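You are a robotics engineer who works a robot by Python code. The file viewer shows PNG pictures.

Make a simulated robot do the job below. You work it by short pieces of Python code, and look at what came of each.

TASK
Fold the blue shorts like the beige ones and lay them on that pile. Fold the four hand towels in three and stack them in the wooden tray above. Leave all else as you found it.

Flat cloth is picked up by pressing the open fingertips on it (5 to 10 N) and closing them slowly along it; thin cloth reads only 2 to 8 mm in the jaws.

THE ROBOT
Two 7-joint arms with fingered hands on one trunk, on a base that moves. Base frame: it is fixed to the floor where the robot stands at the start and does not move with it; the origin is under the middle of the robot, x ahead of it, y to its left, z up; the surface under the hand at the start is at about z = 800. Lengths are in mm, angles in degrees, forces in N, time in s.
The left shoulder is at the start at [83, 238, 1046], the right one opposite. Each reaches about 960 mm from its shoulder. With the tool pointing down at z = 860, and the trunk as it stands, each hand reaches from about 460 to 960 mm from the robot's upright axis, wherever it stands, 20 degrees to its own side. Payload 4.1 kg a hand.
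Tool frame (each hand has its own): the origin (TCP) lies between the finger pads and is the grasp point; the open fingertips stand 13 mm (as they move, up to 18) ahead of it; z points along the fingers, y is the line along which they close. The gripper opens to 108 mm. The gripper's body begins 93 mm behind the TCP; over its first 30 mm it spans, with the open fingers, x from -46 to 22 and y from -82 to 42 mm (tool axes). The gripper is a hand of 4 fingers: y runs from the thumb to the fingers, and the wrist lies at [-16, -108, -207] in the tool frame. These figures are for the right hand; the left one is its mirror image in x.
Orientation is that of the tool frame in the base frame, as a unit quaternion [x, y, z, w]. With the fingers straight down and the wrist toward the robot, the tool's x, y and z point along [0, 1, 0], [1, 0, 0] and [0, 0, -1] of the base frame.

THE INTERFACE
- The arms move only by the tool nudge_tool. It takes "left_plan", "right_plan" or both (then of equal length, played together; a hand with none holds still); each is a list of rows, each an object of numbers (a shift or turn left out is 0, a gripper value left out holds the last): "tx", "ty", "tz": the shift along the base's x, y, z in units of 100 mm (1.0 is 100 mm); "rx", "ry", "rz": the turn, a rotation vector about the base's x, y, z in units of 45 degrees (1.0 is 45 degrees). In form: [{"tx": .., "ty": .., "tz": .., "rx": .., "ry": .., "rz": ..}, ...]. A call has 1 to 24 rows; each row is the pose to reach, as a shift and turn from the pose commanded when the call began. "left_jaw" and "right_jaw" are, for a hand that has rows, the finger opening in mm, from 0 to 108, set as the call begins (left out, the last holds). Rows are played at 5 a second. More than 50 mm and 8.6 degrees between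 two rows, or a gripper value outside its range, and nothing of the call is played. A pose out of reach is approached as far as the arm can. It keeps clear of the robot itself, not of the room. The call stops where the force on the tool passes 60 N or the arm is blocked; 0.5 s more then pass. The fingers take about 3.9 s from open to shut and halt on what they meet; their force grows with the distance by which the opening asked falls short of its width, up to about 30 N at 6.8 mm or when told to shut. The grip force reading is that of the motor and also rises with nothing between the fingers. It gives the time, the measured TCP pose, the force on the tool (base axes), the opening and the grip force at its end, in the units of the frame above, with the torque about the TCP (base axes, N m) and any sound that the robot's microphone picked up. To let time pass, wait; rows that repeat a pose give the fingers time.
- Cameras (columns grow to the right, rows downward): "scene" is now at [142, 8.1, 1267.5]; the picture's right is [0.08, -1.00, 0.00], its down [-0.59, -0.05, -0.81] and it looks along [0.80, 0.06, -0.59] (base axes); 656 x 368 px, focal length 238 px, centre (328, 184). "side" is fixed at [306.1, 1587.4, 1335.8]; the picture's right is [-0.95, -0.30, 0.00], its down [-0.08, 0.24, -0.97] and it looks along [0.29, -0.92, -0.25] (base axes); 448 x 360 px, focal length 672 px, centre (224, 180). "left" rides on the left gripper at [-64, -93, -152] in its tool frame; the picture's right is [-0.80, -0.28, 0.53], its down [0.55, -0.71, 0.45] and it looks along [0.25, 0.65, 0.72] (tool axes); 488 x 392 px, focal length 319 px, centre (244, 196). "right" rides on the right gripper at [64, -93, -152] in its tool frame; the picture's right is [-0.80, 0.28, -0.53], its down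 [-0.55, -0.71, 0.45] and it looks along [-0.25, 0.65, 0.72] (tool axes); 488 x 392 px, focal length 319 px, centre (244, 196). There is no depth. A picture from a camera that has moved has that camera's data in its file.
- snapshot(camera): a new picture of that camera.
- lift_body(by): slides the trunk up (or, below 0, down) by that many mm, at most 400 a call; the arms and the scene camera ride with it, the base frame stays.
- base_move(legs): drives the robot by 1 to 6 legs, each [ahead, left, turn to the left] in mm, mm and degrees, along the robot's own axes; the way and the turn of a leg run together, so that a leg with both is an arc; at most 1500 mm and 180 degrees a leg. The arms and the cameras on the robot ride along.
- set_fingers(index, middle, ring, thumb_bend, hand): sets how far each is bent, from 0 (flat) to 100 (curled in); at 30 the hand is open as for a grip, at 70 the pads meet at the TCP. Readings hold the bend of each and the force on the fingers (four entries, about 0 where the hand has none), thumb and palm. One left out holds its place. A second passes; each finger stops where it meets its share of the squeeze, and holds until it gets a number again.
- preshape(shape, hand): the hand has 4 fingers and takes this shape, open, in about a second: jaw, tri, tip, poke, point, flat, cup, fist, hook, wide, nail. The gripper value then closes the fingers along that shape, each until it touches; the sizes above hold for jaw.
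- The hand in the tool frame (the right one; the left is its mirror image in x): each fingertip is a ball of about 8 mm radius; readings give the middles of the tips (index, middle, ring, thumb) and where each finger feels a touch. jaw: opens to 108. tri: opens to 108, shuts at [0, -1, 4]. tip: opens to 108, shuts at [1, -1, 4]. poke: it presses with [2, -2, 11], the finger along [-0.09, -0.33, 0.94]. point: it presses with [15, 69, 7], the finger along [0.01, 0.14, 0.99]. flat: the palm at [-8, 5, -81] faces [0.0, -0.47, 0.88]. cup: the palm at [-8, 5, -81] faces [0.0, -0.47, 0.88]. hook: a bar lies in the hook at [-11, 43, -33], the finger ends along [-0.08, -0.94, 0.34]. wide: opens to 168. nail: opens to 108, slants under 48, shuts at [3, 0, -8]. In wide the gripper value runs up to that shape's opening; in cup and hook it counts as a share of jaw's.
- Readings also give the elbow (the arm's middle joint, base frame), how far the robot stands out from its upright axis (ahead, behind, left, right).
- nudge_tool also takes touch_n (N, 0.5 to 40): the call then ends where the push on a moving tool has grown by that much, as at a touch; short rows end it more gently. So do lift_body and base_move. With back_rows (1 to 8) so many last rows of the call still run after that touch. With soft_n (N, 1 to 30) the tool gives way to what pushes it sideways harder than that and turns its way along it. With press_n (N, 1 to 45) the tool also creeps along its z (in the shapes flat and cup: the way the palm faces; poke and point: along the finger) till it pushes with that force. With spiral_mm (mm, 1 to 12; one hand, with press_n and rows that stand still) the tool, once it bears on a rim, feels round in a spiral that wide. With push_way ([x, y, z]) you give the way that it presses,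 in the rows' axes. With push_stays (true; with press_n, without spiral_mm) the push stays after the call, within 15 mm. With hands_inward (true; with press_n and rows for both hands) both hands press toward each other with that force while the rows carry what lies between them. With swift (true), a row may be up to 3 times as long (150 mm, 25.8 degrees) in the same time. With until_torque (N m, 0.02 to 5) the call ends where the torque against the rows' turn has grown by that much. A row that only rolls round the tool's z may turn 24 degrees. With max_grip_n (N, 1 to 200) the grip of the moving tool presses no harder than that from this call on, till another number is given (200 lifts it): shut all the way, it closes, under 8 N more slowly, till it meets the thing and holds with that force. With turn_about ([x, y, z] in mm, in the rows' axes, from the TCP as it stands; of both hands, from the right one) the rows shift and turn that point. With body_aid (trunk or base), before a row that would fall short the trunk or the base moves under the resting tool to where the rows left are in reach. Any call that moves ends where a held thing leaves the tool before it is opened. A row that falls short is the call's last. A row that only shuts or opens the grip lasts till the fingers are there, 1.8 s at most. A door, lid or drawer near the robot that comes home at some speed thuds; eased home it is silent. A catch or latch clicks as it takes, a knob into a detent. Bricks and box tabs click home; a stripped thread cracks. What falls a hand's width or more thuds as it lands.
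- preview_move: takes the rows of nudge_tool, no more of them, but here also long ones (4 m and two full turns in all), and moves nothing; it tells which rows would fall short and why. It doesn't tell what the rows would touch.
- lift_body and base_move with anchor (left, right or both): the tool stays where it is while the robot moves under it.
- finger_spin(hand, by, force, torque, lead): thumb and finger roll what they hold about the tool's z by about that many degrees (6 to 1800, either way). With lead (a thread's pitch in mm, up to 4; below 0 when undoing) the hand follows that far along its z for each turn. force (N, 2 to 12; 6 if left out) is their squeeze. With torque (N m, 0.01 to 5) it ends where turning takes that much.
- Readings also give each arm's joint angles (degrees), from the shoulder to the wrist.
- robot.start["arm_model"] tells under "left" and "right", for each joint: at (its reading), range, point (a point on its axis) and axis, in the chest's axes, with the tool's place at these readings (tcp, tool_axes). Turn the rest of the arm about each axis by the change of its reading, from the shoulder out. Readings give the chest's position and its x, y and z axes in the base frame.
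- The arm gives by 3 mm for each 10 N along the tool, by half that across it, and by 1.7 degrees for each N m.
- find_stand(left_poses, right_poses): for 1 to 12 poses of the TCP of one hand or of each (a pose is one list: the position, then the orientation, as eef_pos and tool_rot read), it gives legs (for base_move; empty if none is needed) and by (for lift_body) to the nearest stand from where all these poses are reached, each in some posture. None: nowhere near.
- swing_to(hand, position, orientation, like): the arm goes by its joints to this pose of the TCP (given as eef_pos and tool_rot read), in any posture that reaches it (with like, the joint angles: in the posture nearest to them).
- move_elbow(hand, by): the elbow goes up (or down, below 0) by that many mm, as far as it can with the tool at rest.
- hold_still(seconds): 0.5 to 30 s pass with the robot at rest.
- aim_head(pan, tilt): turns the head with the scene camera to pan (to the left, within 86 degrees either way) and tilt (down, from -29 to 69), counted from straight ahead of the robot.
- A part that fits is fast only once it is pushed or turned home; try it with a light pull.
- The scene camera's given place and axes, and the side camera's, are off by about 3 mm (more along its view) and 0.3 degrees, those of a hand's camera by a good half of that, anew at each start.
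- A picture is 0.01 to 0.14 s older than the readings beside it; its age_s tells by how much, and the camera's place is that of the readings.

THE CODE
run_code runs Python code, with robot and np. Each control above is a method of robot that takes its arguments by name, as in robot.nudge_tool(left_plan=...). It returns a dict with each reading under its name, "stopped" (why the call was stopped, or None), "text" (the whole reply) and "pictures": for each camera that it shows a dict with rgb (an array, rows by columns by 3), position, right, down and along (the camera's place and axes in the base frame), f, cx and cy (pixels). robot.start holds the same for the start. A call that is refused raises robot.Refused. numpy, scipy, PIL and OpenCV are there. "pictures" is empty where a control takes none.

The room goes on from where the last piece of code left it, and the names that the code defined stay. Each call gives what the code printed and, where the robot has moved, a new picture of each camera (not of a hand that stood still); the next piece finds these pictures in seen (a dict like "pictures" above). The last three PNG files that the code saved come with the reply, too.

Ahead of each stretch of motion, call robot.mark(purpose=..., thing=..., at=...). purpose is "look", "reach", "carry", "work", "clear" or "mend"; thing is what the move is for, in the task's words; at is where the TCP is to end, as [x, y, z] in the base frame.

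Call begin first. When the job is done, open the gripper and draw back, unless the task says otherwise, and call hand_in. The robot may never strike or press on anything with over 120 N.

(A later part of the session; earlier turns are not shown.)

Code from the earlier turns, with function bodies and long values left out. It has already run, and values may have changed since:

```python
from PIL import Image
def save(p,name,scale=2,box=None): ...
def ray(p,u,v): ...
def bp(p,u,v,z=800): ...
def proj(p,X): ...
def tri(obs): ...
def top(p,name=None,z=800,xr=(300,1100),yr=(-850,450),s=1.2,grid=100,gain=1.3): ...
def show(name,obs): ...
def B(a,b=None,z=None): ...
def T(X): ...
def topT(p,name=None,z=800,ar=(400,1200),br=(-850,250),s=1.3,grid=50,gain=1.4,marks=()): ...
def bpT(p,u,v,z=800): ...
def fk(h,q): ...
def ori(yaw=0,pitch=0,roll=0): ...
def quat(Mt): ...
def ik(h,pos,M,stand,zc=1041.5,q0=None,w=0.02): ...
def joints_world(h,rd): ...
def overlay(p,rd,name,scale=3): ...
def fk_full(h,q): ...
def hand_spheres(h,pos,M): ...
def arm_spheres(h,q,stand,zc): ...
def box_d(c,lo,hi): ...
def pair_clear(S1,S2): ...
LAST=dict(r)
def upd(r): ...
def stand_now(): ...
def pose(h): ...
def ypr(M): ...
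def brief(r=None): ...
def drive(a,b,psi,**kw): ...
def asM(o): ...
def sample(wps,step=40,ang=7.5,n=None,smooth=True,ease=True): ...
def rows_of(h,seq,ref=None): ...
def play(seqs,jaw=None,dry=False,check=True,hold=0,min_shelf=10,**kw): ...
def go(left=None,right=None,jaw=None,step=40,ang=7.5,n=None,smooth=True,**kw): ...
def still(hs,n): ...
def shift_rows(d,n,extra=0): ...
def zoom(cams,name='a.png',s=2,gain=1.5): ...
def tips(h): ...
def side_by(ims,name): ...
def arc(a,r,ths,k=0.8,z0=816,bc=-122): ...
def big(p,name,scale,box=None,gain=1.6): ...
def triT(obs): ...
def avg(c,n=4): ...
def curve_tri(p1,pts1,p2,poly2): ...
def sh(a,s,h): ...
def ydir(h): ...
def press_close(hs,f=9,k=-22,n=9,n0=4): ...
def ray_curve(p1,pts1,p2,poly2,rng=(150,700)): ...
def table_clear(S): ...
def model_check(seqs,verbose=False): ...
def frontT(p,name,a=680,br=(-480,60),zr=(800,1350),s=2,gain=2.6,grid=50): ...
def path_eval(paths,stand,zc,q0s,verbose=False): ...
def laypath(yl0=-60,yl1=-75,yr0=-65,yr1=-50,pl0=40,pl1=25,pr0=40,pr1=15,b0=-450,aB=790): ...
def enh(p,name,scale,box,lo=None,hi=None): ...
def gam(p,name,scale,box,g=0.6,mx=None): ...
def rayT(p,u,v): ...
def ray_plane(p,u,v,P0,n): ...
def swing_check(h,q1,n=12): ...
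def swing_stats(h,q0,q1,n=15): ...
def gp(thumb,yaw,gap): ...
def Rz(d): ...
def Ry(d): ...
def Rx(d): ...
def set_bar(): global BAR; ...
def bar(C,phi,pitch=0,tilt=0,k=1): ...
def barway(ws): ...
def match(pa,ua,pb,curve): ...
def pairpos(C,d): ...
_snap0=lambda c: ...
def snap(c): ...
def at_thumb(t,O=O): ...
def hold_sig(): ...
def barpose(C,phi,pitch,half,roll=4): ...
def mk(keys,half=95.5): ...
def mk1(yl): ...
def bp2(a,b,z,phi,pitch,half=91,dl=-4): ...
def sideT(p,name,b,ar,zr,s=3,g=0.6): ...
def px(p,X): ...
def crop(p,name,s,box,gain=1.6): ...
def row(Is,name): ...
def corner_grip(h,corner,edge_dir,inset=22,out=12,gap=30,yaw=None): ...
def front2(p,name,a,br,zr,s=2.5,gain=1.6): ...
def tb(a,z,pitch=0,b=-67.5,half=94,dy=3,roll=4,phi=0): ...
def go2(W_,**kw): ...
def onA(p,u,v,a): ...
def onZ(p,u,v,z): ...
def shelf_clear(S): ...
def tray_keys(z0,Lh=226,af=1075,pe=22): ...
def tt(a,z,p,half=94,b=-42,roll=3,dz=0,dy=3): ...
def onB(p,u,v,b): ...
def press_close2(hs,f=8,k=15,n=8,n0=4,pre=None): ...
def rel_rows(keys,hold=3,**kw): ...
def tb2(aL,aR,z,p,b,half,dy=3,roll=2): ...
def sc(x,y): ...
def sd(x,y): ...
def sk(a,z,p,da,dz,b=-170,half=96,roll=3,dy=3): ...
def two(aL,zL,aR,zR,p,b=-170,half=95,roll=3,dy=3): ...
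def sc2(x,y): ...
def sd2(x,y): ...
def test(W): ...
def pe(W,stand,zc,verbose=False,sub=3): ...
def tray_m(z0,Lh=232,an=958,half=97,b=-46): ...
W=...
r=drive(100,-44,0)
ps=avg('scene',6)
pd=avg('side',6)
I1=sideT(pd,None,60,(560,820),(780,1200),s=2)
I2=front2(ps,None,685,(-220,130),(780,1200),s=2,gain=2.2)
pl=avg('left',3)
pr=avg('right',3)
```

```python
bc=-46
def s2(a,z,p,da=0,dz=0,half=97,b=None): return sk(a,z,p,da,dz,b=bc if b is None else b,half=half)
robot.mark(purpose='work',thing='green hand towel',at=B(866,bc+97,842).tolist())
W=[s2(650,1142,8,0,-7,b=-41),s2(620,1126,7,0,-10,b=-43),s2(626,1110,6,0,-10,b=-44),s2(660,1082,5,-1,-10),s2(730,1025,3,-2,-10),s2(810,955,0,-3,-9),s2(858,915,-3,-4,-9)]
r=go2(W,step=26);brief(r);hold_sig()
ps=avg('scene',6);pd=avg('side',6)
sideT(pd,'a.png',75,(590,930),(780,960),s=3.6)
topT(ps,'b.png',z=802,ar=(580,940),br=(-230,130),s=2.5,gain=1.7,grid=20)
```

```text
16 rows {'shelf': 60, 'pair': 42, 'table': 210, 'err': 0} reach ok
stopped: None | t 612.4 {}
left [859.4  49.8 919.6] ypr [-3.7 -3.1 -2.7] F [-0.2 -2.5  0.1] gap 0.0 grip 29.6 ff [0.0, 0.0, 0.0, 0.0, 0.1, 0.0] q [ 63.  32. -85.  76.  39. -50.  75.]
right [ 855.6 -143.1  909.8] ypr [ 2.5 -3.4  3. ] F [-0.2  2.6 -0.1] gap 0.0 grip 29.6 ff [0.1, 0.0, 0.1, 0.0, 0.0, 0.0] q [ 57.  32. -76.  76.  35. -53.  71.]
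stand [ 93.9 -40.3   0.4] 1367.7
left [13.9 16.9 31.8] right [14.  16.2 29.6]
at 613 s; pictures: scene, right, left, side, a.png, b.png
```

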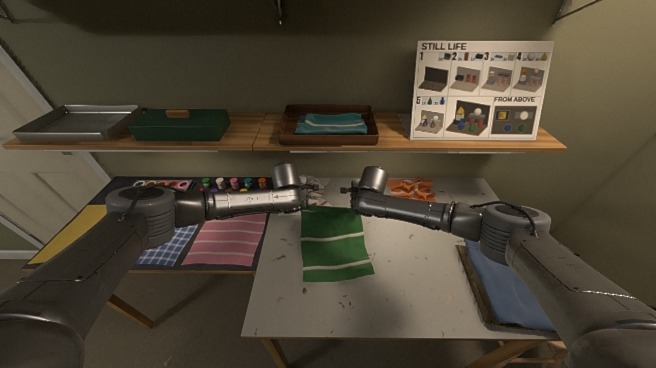

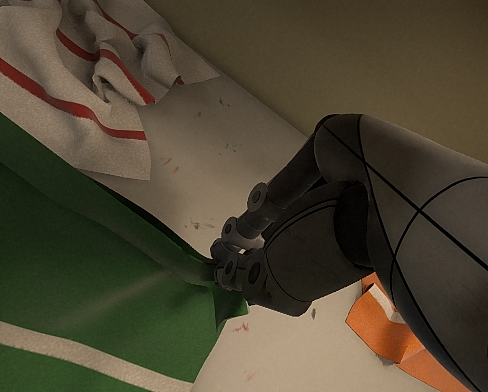

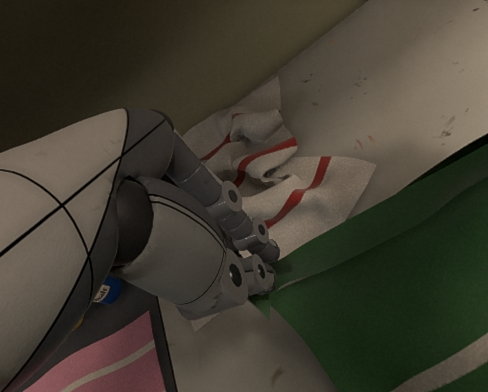

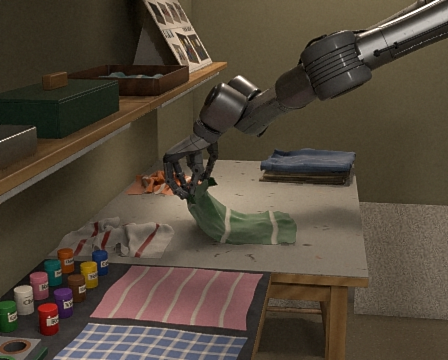

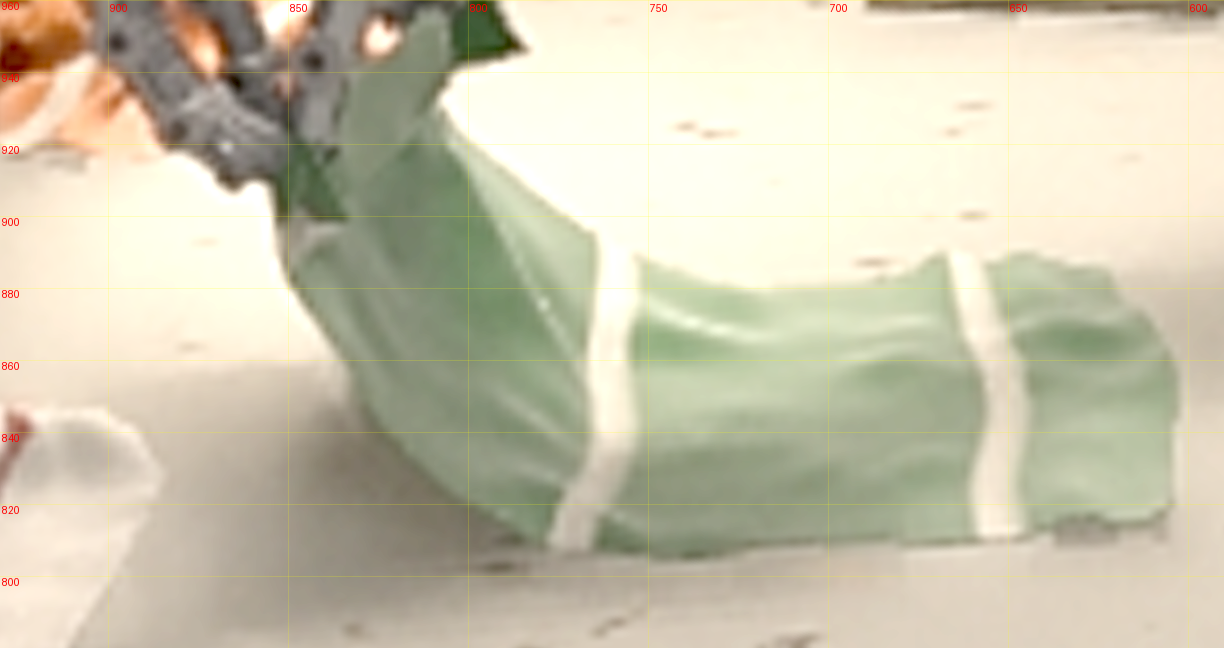

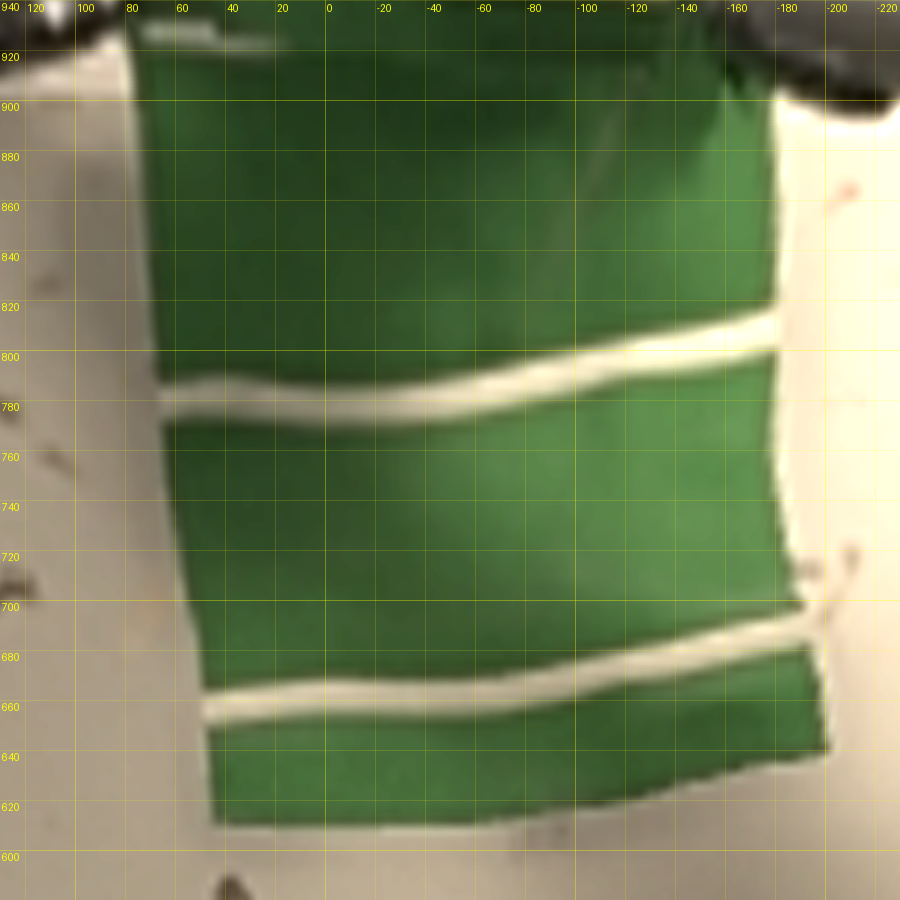

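```python
pd=avg('side',12);crop(pd,'a.png',12,(215,195,310,252),1.8)
for af,p in [(900,0),(890,0),(900,5)]:
    go2([s2(872,885,-2,-3,-7),s2(af-10,856,p/2,-3,-4),s2(af,838,p,-3,0)],step=16,dry=True)
```

```text
6 rows {'shelf': 65, 'pair': 42, 'table': 135, 'err': 0} reach ok
6 rows {'shelf': 64, 'pair': 42, 'table': 135, 'err': 0} reach ok
6 rows {'shelf': 65, 'pair': 42, 'table': 130, 'err': 0} reach ok
at 613 s; pictures: scene, side, a.png
```

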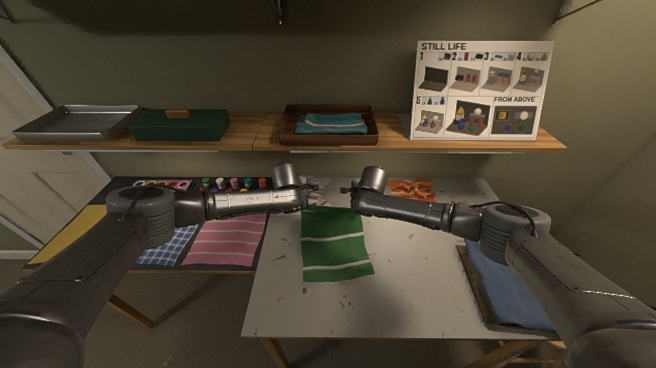

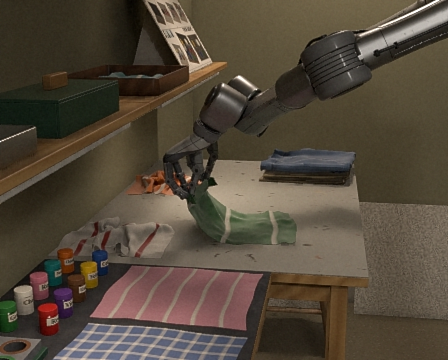

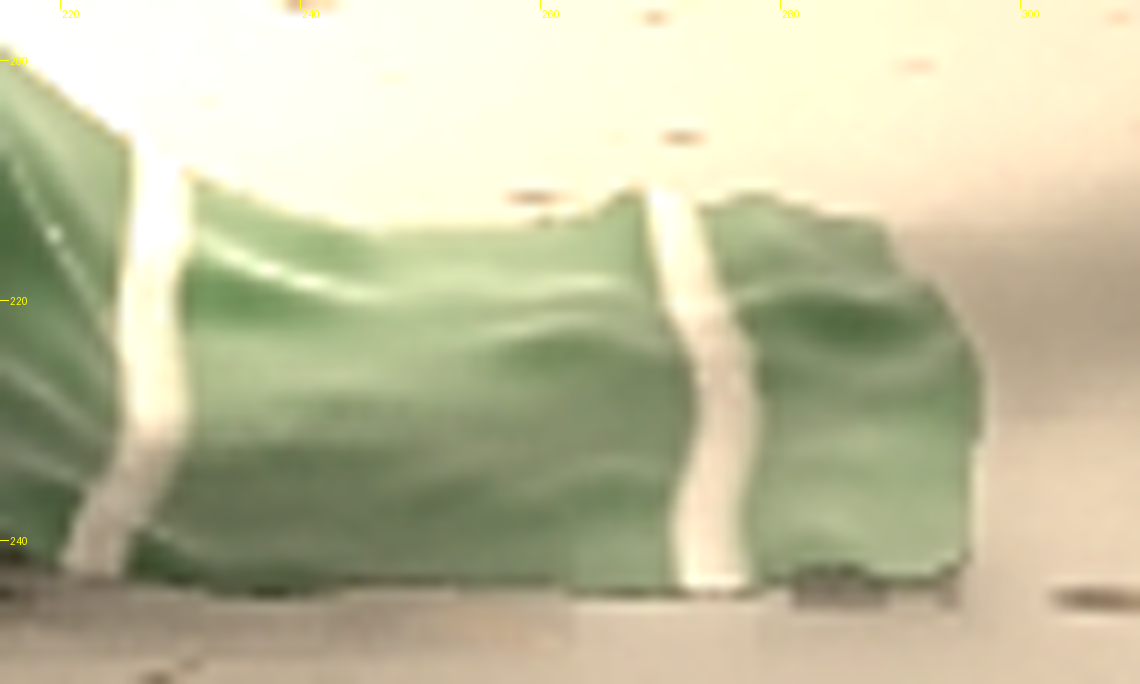

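```python
r=go2([s2(872,885,-2,-3,-7),s2(890,856,-3,-3,-4),s2(900,836,-4,-3,0)],step=18);hold_sig()
robot.mark(purpose='clear',thing='green hand towel',at=B(770,40,885).tolist())
seq=rel_rows([s2(902,848,-4,-3),s2(896,876,-2,0),s2(850,893,0,8,b=-52),s2(778,888,2,20,b=-60)],hold=3,step=20)
r=play(seq,jaw=42);brief(r)
pl=avg('left',3);pr=avg('right',3);ps=avg('scene',6);pd=avg('side',6)
sideT(pd,'b.png',60,(590,950),(780,900),s=3.6)
I1=topT(pl,None,z=802,ar=(620,940),br=(-230,110),s=2,gain=1.7,grid=20)
I2=topT(pr,None,z=802,ar=(620,940),br=(-230,110),s=2,gain=1.7,grid=20)
row([I1,I2],'a.png')
topT(ps,'c.png',z=802,ar=(580,940),br=(-230,130),s=2.5,gain=1.7,grid=20)
```

```text
6 rows {'shelf': 55, 'pair': 42, 'table': 137, 'err': 0} reach ok
left [13.9 16.9 31.8] right [14.  16.2 29.6] 
12 rows {'shelf': 46, 'pair': 42, 'table': 136, 'err': 0} reach ok
stopped: None | t 619.1 {}
left [765.6  38.7 888.8] ypr [-0.4  2.  -2.8] F [0.4 1.  1.2] gap 42.6 grip 0.0 ff [0.0, 0.0, 0.0, 0.0, 0.0, 0.0] q [ 52.  35. -84.  93.  16. -61.  93.]
right [ 787.  -157.5  888.4] ypr [5.8 1.8 2.9] F [ 1.3  2.2 -0.3] gap 43.5 grip 0.0 ff [0.1, 0.1, 0.1, 0.0, 0.1, 0.0] q [ 48.  38. -77.  91.  18. -54.  80.]
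stand [ 93.9 -40.3   0.4] 1367.8
at 619 s; pictures: scene, right, left, side, b.png, a.png, c.png
```

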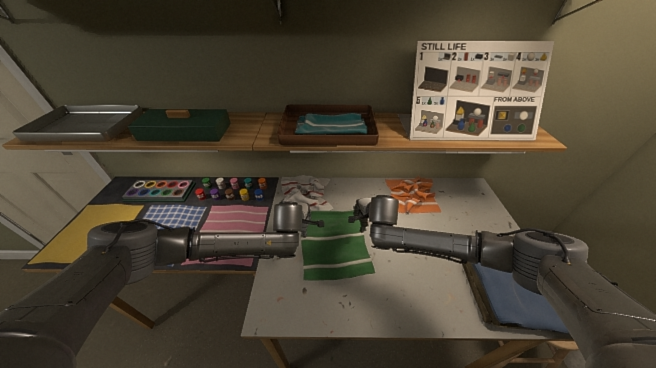

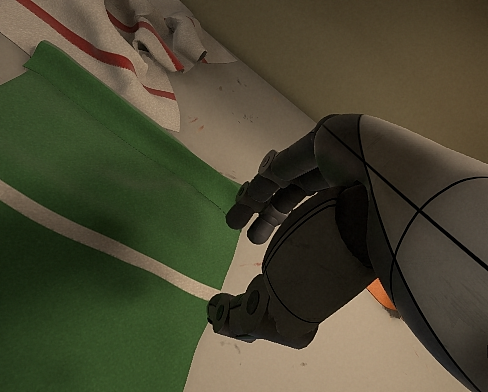

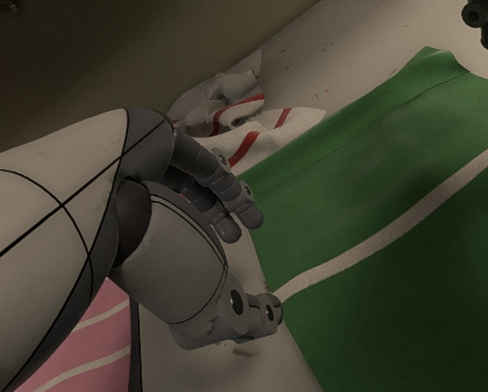

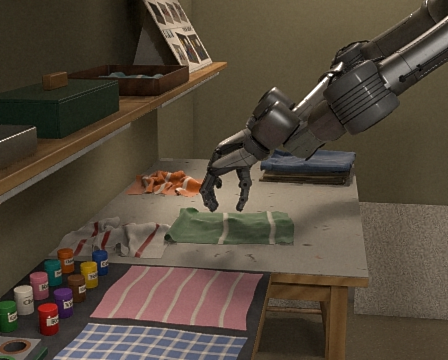

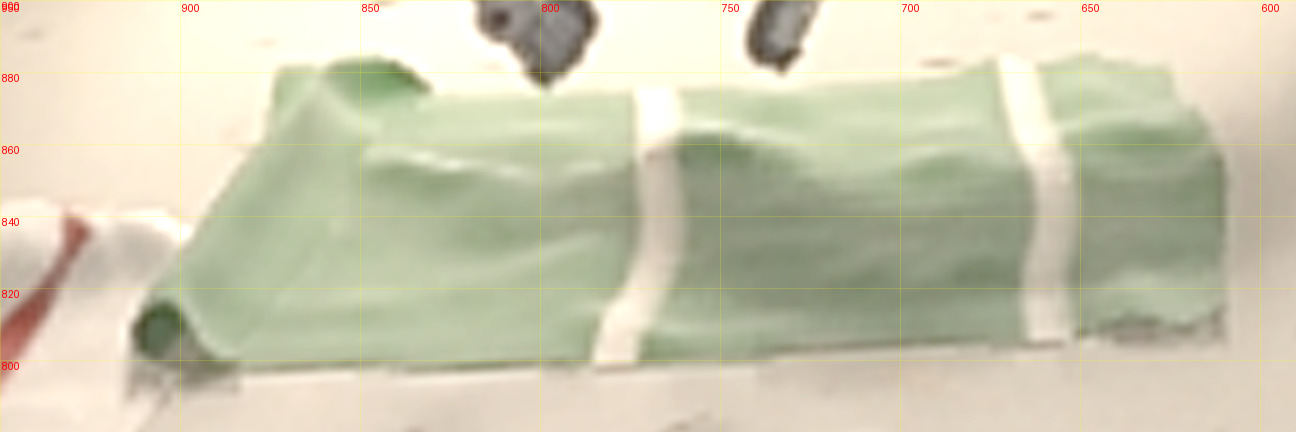

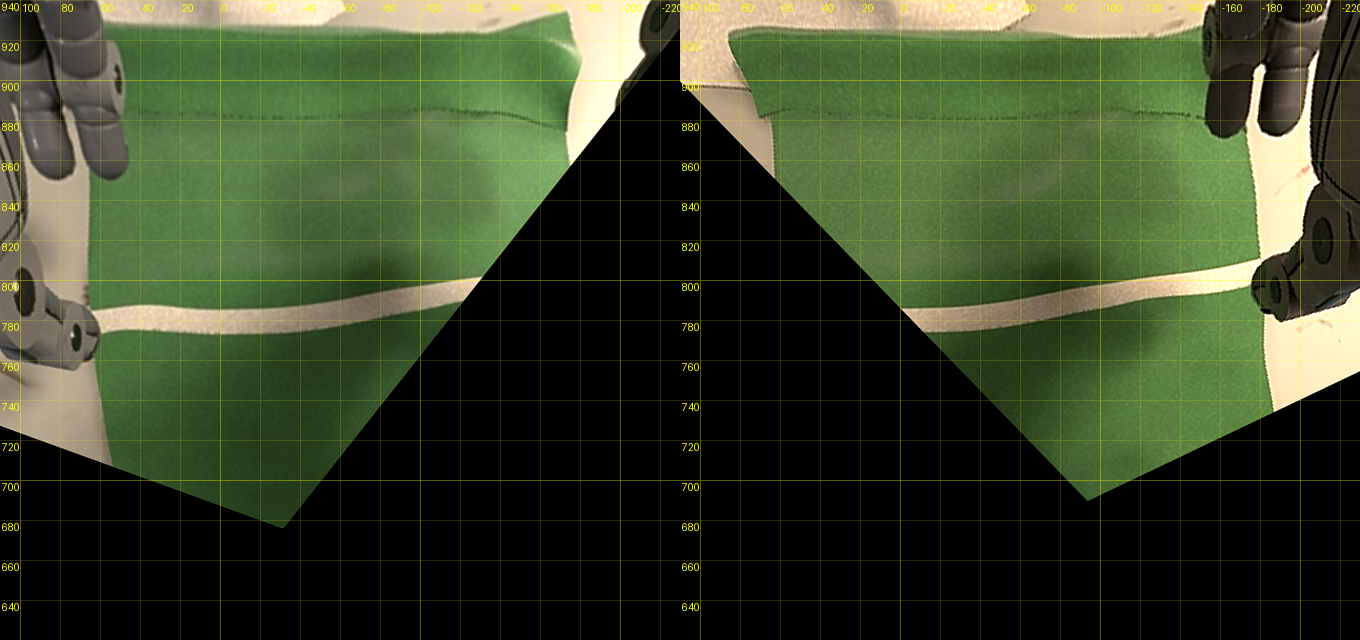

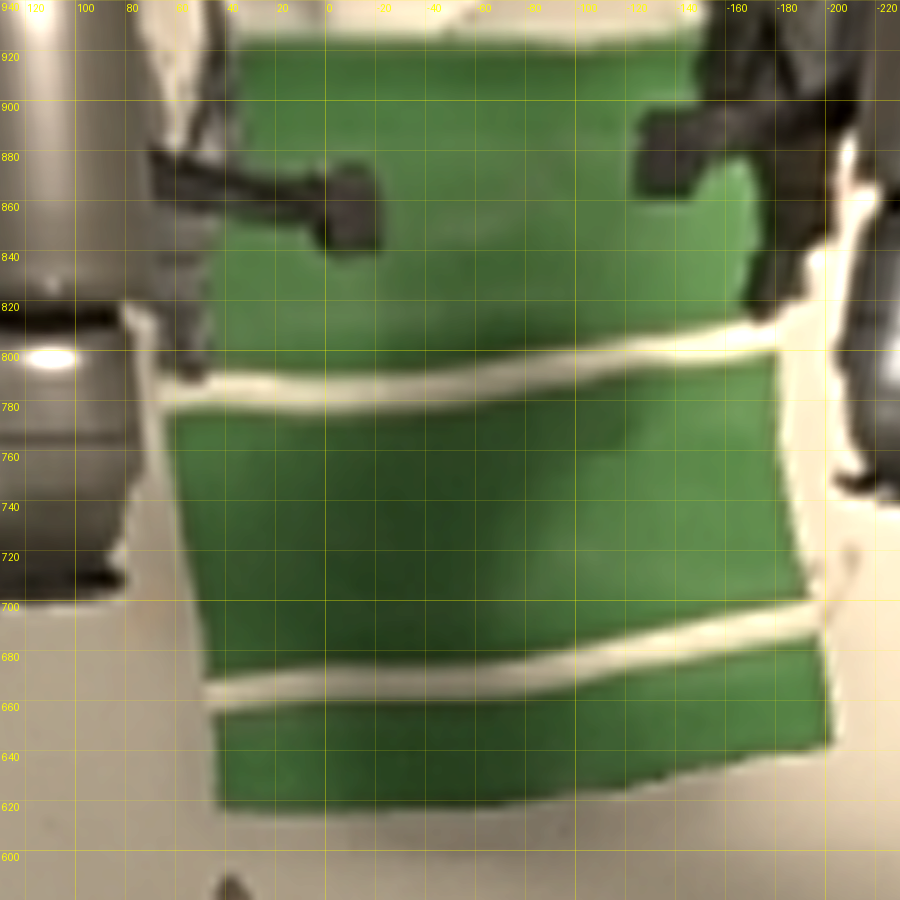

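```python
gl=np.array([721,30.]);gr=np.array([746,-159.]);oL=ori(5,3,-1.5);oR=ori(9,3,1.5)
robot.mark(purpose='reach',thing='green hand towel',at=B(gl[0],gl[1],817).tolist())
WL=[((gl[0]+14,gl[1]+2,868),oL),((gl[0]+1,gl[1],840),oL),((gl[0],gl[1],817),oL)]
WR=[((gr[0]+14,gr[1],868),oR),((gr[0]+1,gr[1],840),oR),((gr[0],gr[1],817),oR)]
r=go(left=WL,right=WR,n=6);brief(r)
pl=avg('left',2);pr=avg('right',2)
row([crop(pl,None,3,(150,130,370,380),1.7),crop(pr,None,3,(118,130,338,380),1.9)],'a.png')
robot.mark(purpose='work',thing='green hand towel',at=B(gl[0]+19,gl[1]+2,814).tolist())
r=press_close2(['left','right'],f=8,k=19,n=9,n0=4,pre={'left':(0,0,-1.5),'right':(0,0,-1.5)})
print(LAST['left_fingertips'],LAST['right_fingertips'])
pl=avg('left',3);pr=avg('right',3)
row([crop(pl,None,3,(150,130,370,380),1.7),crop(pr,None,3,(118,130,338,380),1.9)],'b.png')
```

```text
6 rows {'shelf': 158, 'pair': 28, 'table': 112, 'err': 0} reach ok
stopped: None | t 620.7 {}
left [720.9  30.3 817.1] ypr [ 5.4  2.9 -1.3] F [ 0.1 -0.5 -0.1] gap 42.6 grip 0.0 ff [0.0, 0.0, 0.0, 0.0, 0.0, 0.0] q [ 46.  30. -87.  88.   6. -65. 102.]
right [ 745.8 -159.1  817.1] ypr [9.3 3.  1.6] F [0.9 2.2 1.8] gap 43.5 grip 0.2 ff [0.0, 0.0, 0.1, 0.1, 0.1, 0.0] q [ 40.  36. -78.  86.   7. -48.  81.]
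stand [ 93.9 -40.3   0.4] 1368.0
stopped: None | t 621.9 {}
left [720.6  29.8 813.9] ypr [ 5.4  2.6 -1.3] F [ 0.1  0.6 10. ] gap 43.3 grip 0.1 ff [0.0, 0.1, 0.1, 0.1, 1.4, 0.0] q [ 45.  29. -87.  87.   6. -64. 102.]
right [ 745.3 -157.9  815.2] ypr [9.3 2.8 1.6] F [ 0.5 -0.1  8.8] gap 41.6 grip 0.0 ff [0.1, 0.0, 0.1, 0.0, 0.1, 0.0] q [ 40.  35. -78.  86.   7. -48.  81.]
stand [ 93.9 -40.3   0.4] 1368.2
[array([[750.,  23., 811.],
       [749.,  43., 811.],
       [747.,  60., 815.],
       [693.,  29., 809.]]), array([[ 773., -144.,  813.],
       [ 776., -163.,  812.],
       [ 779., -181.,  816.],
       [ 717., -165.,  811.]])]
stopped: None | t 624.4 {}
left [739.6  31.2 814.7] ypr [ 5.2  2.8 -1.4] F [ 0.  -0.4  8.7] gap 0.0 grip 30.2 ff [0.1, 0.1, 0.1, 0.0, 0.1, 0.0] q [ 46.  28. -86.  84.   8. -62. 100.]
right [ 764.4 -154.4  815.2] ypr [9.3 3.1 1.7] F [-1.5  1.5  7.2] gap 0.0 grip 30.2 ff [0.1, 0.0, 0.0, 0.0, 0.0, 0.0] q [ 42.  34. -78.  82.   9. -46.  80.]
stand [ 93.9 -40.3   0.4] 1368.0
left [17.2 14.7 30. ] right [15.8 15.3 29.8] 
[[-11.5, 3.1, 3.9], [7.3, 2.5, 5.2], [27.7, 0.2, 1.0], [-0.4, -10.0, 3.9]] [[9.3, 2.3, 4.0], [-7.2, 2.3, 4.9], [-26.8, 0.6, 0.2], [0.5, -10.8, 3.5]]
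at 625 s; pictures: scene, right, left, side, a.png, b.png
```

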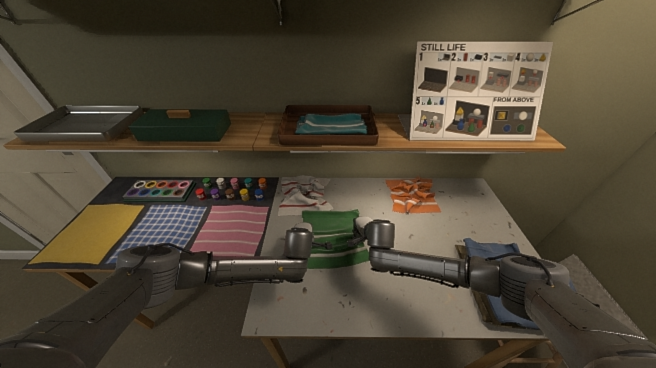

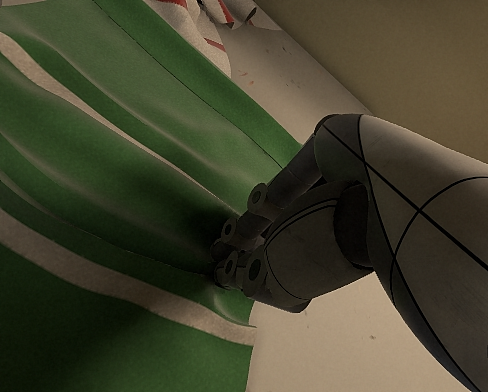

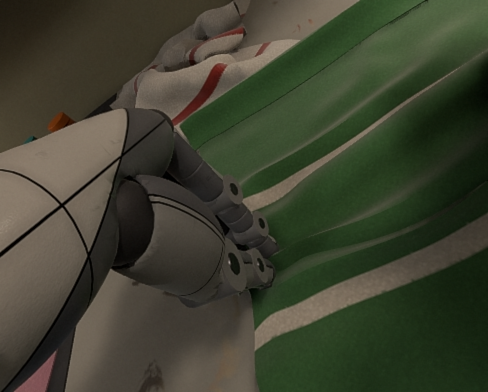

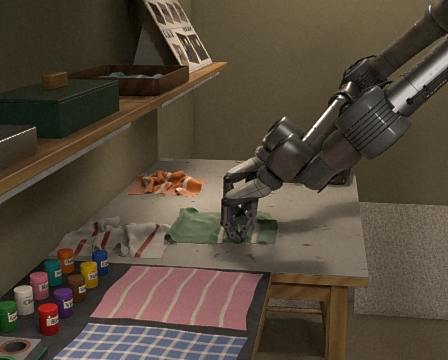

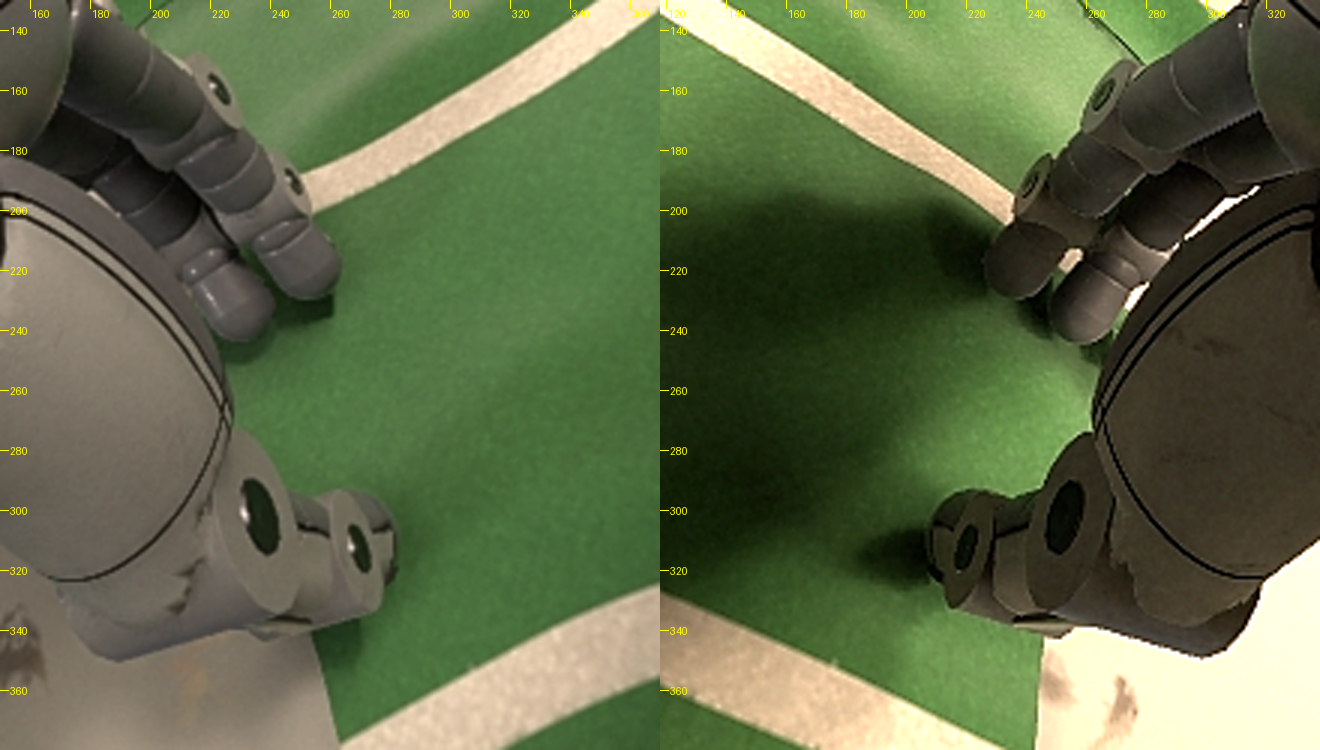

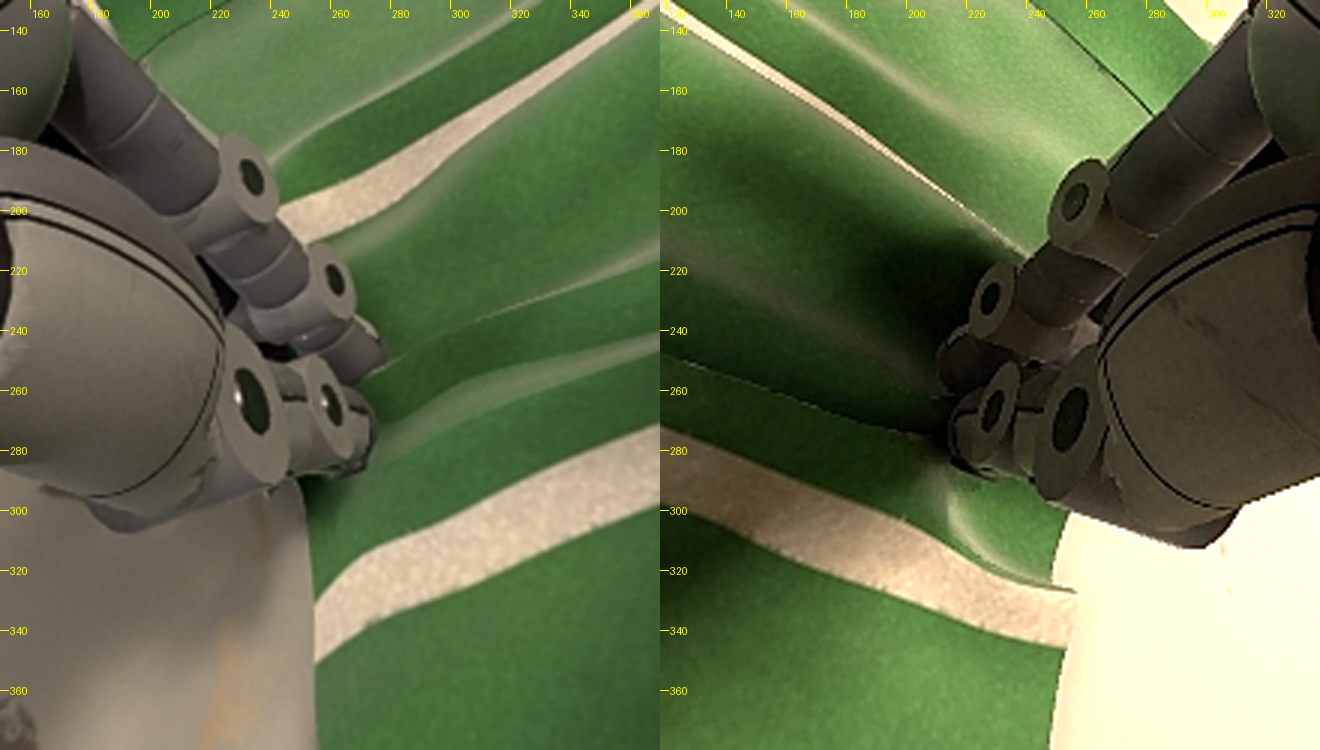

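```python
robot.mark(purpose='carry',thing='green hand towel',at=B(795,48,1180).tolist())
W=[(((741,32,838),ori(4,3,-2)),((764,-155,838),ori(9,3,2))),tb(760,900,3,b=-59,half=95,phi=5,roll=2.5),tb(778,1000,6,b=-53,half=95,phi=2,roll=3),tb(790,1100,12,b=-48,half=95,roll=3),tb(795,1180,19,b=-47,half=95,roll=3)]
r=go2(W,step=34);brief(r);hold_sig()
robot.hold_still(seconds=0.5) if False else None
import time;time.sleep(1.0)
ps=avg('scene',6);pd=avg('side',6)
I1=sideT(pd,None,72,(690,900),(900,1230),s=2.6)
I2=front2(ps,None,792,(-200,110),(900,1230),s=2.6,gain=2.2)
row([I1,I2],'a.png')
pl=avg('left',3);pr=avg('right',3)
row([Image.fromarray(np.clip(pl['rgb']*1.9,0,255).astype(np.uint8)).resize((683,549)),Image.fromarray(np.clip(pr['rgb']*1.9,0,255).astype(np.uint8)).resize((683,549))],'c.png')
```

```text
11 rows {'shelf': 63, 'pair': 33, 'table': 170, 'err': 0} reach ok
stopped: None | t 627.5 {}
left [ 795.1   48.6 1177.1] ypr [-3.1 19.  -3. ] F [ 0.2 -0.8 -0.6] gap 0.0 grip 30.2 ff [0.0, 0.0, 0.0, 0.1, 0.0, 0.1] q [ 68.  50. -74. 118.  21. -76.  90.]
right [ 795.2 -142.8 1176.6] ypr [ 3.  18.8  2.8] F [ 0.8  2.9 -0.5] gap 0.0 grip 29.6 ff [0.0, 0.0, 0.0, 0.0, 0.1, 0.0] q [ 62.  48. -66. 118.  20. -78.  84.]
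stand [ 93.9 -40.3   0.4] 1367.9
left [14.8 14.9 29.9] right [11.4 11.1 28.4]
at 630 s; pictures: scene, right, left, side, a.png, c.png
```

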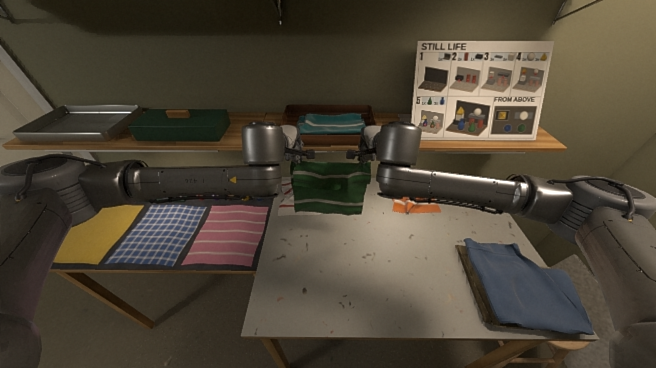

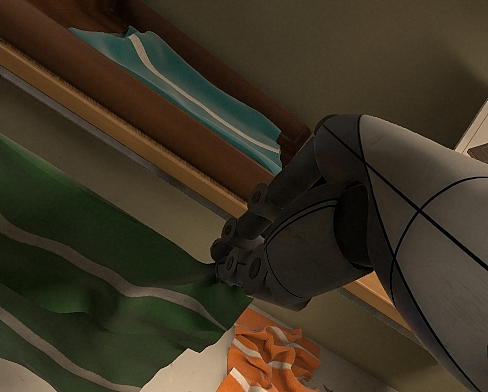

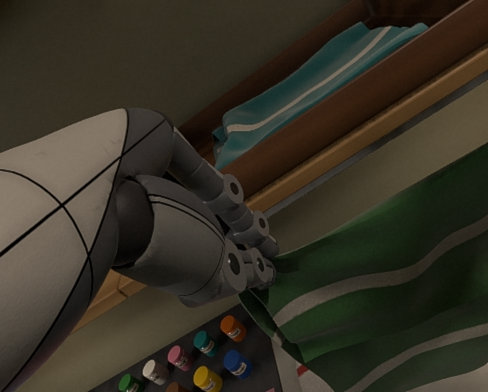

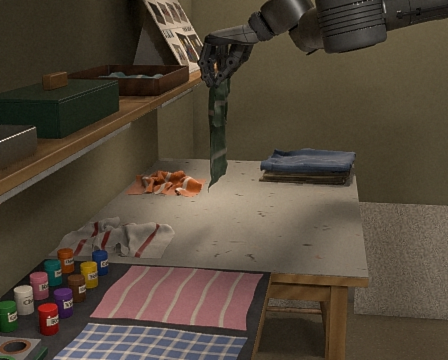

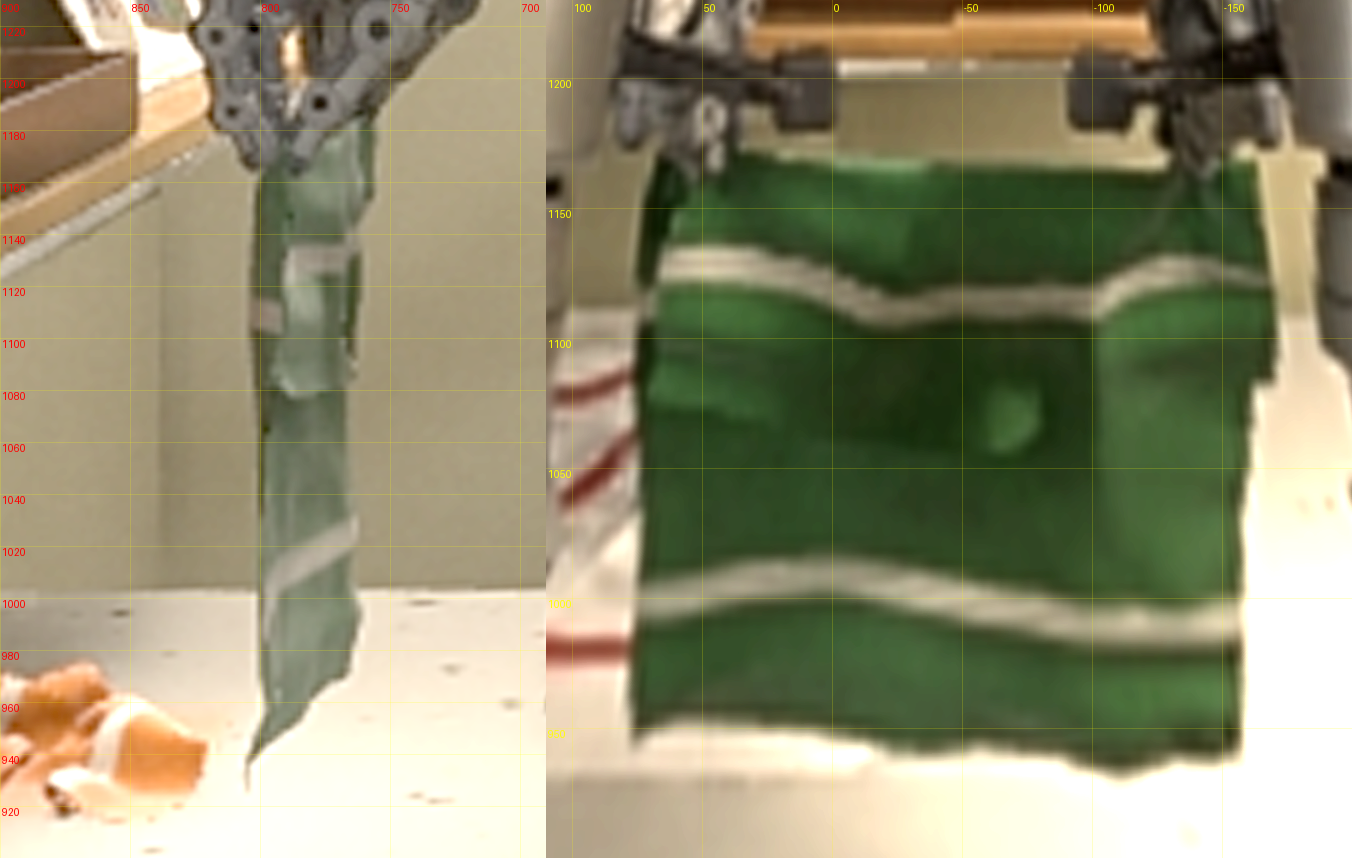

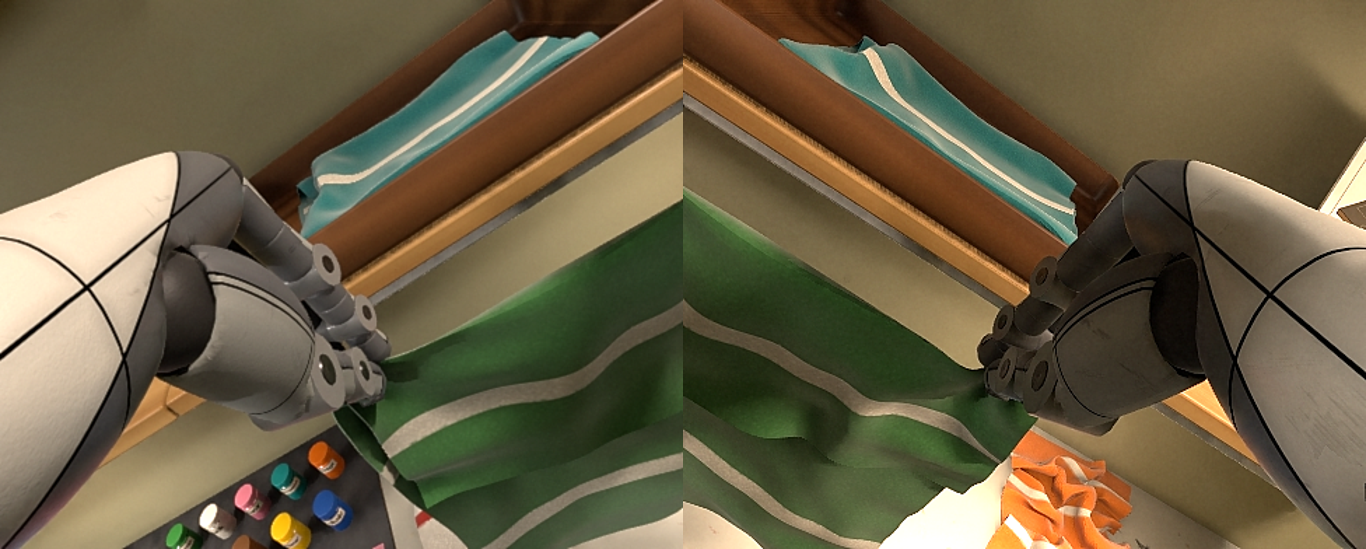

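```python
def t3(a,z,p,half=93,b=-47,roll=3): return tt(a,z,p,half=half,b=b,roll=roll)
robot.mark(purpose='carry',thing='green hand towel',at=B(964,46,1202).tolist())
r=go2([t3(802,1240,25),t3(818,1340,33),t3(848,1436,42),t3(880,1446,44),t3(925,1443,46)],step=30);brief(r);hold_sig()
time.sleep(0.8)
ps=avg('scene',6);pd=avg('side',6);pl=avg('left',3);pr=avg('right',3)
I1=sideT(pd,None,72,(830,1130),(1140,1340),s=2.6)
I2=front2(ps,None,922,(-210,120),(1140,1480),s=2,gain=2.2)
row([I1,I2],'a.png')
row([Image.fromarray(np.clip(pl['rgb']*2.2,0,255).astype(np.uint8)).resize((683,549)),Image.fromarray(np.clip(pr['rgb']*2.2,0,255).astype(np.uint8)).resize((683,549))],'c.png')
```

```text
12 rows {'shelf': 18, 'pair': 31, 'table': 445, 'err': 0} reach ok
stopped: None | t 632.9 {}
left [ 924.9   46.5 1443. ] ypr [-2.9 46.1 -2.9] F [ 1.4 -1.4  1.9] gap 0.0 grip 30.0 ff [0.1, 0.1, 0.0, 0.0, 0.1, 0.1] q [ 84.  48. -67.  98.  14. -66.  84.]
right [ 924.7 -139.8 1443.1] ypr [ 3.  46.1  3.2] F [0.2 1.3 0.8] gap 0.0 grip 30.0 ff [0.1, 0.0, 0.1, 0.1, 0.0, 0.0] q [ 79.  46. -58.  99.  13. -67.  78.]
stand [ 93.9 -40.3   0.4] 1368.8
left [14.8 14.9 29.9] right [11.4 10.8 28.4]
at 635 s; pictures: scene, right, left, side, a.png, c.png
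```

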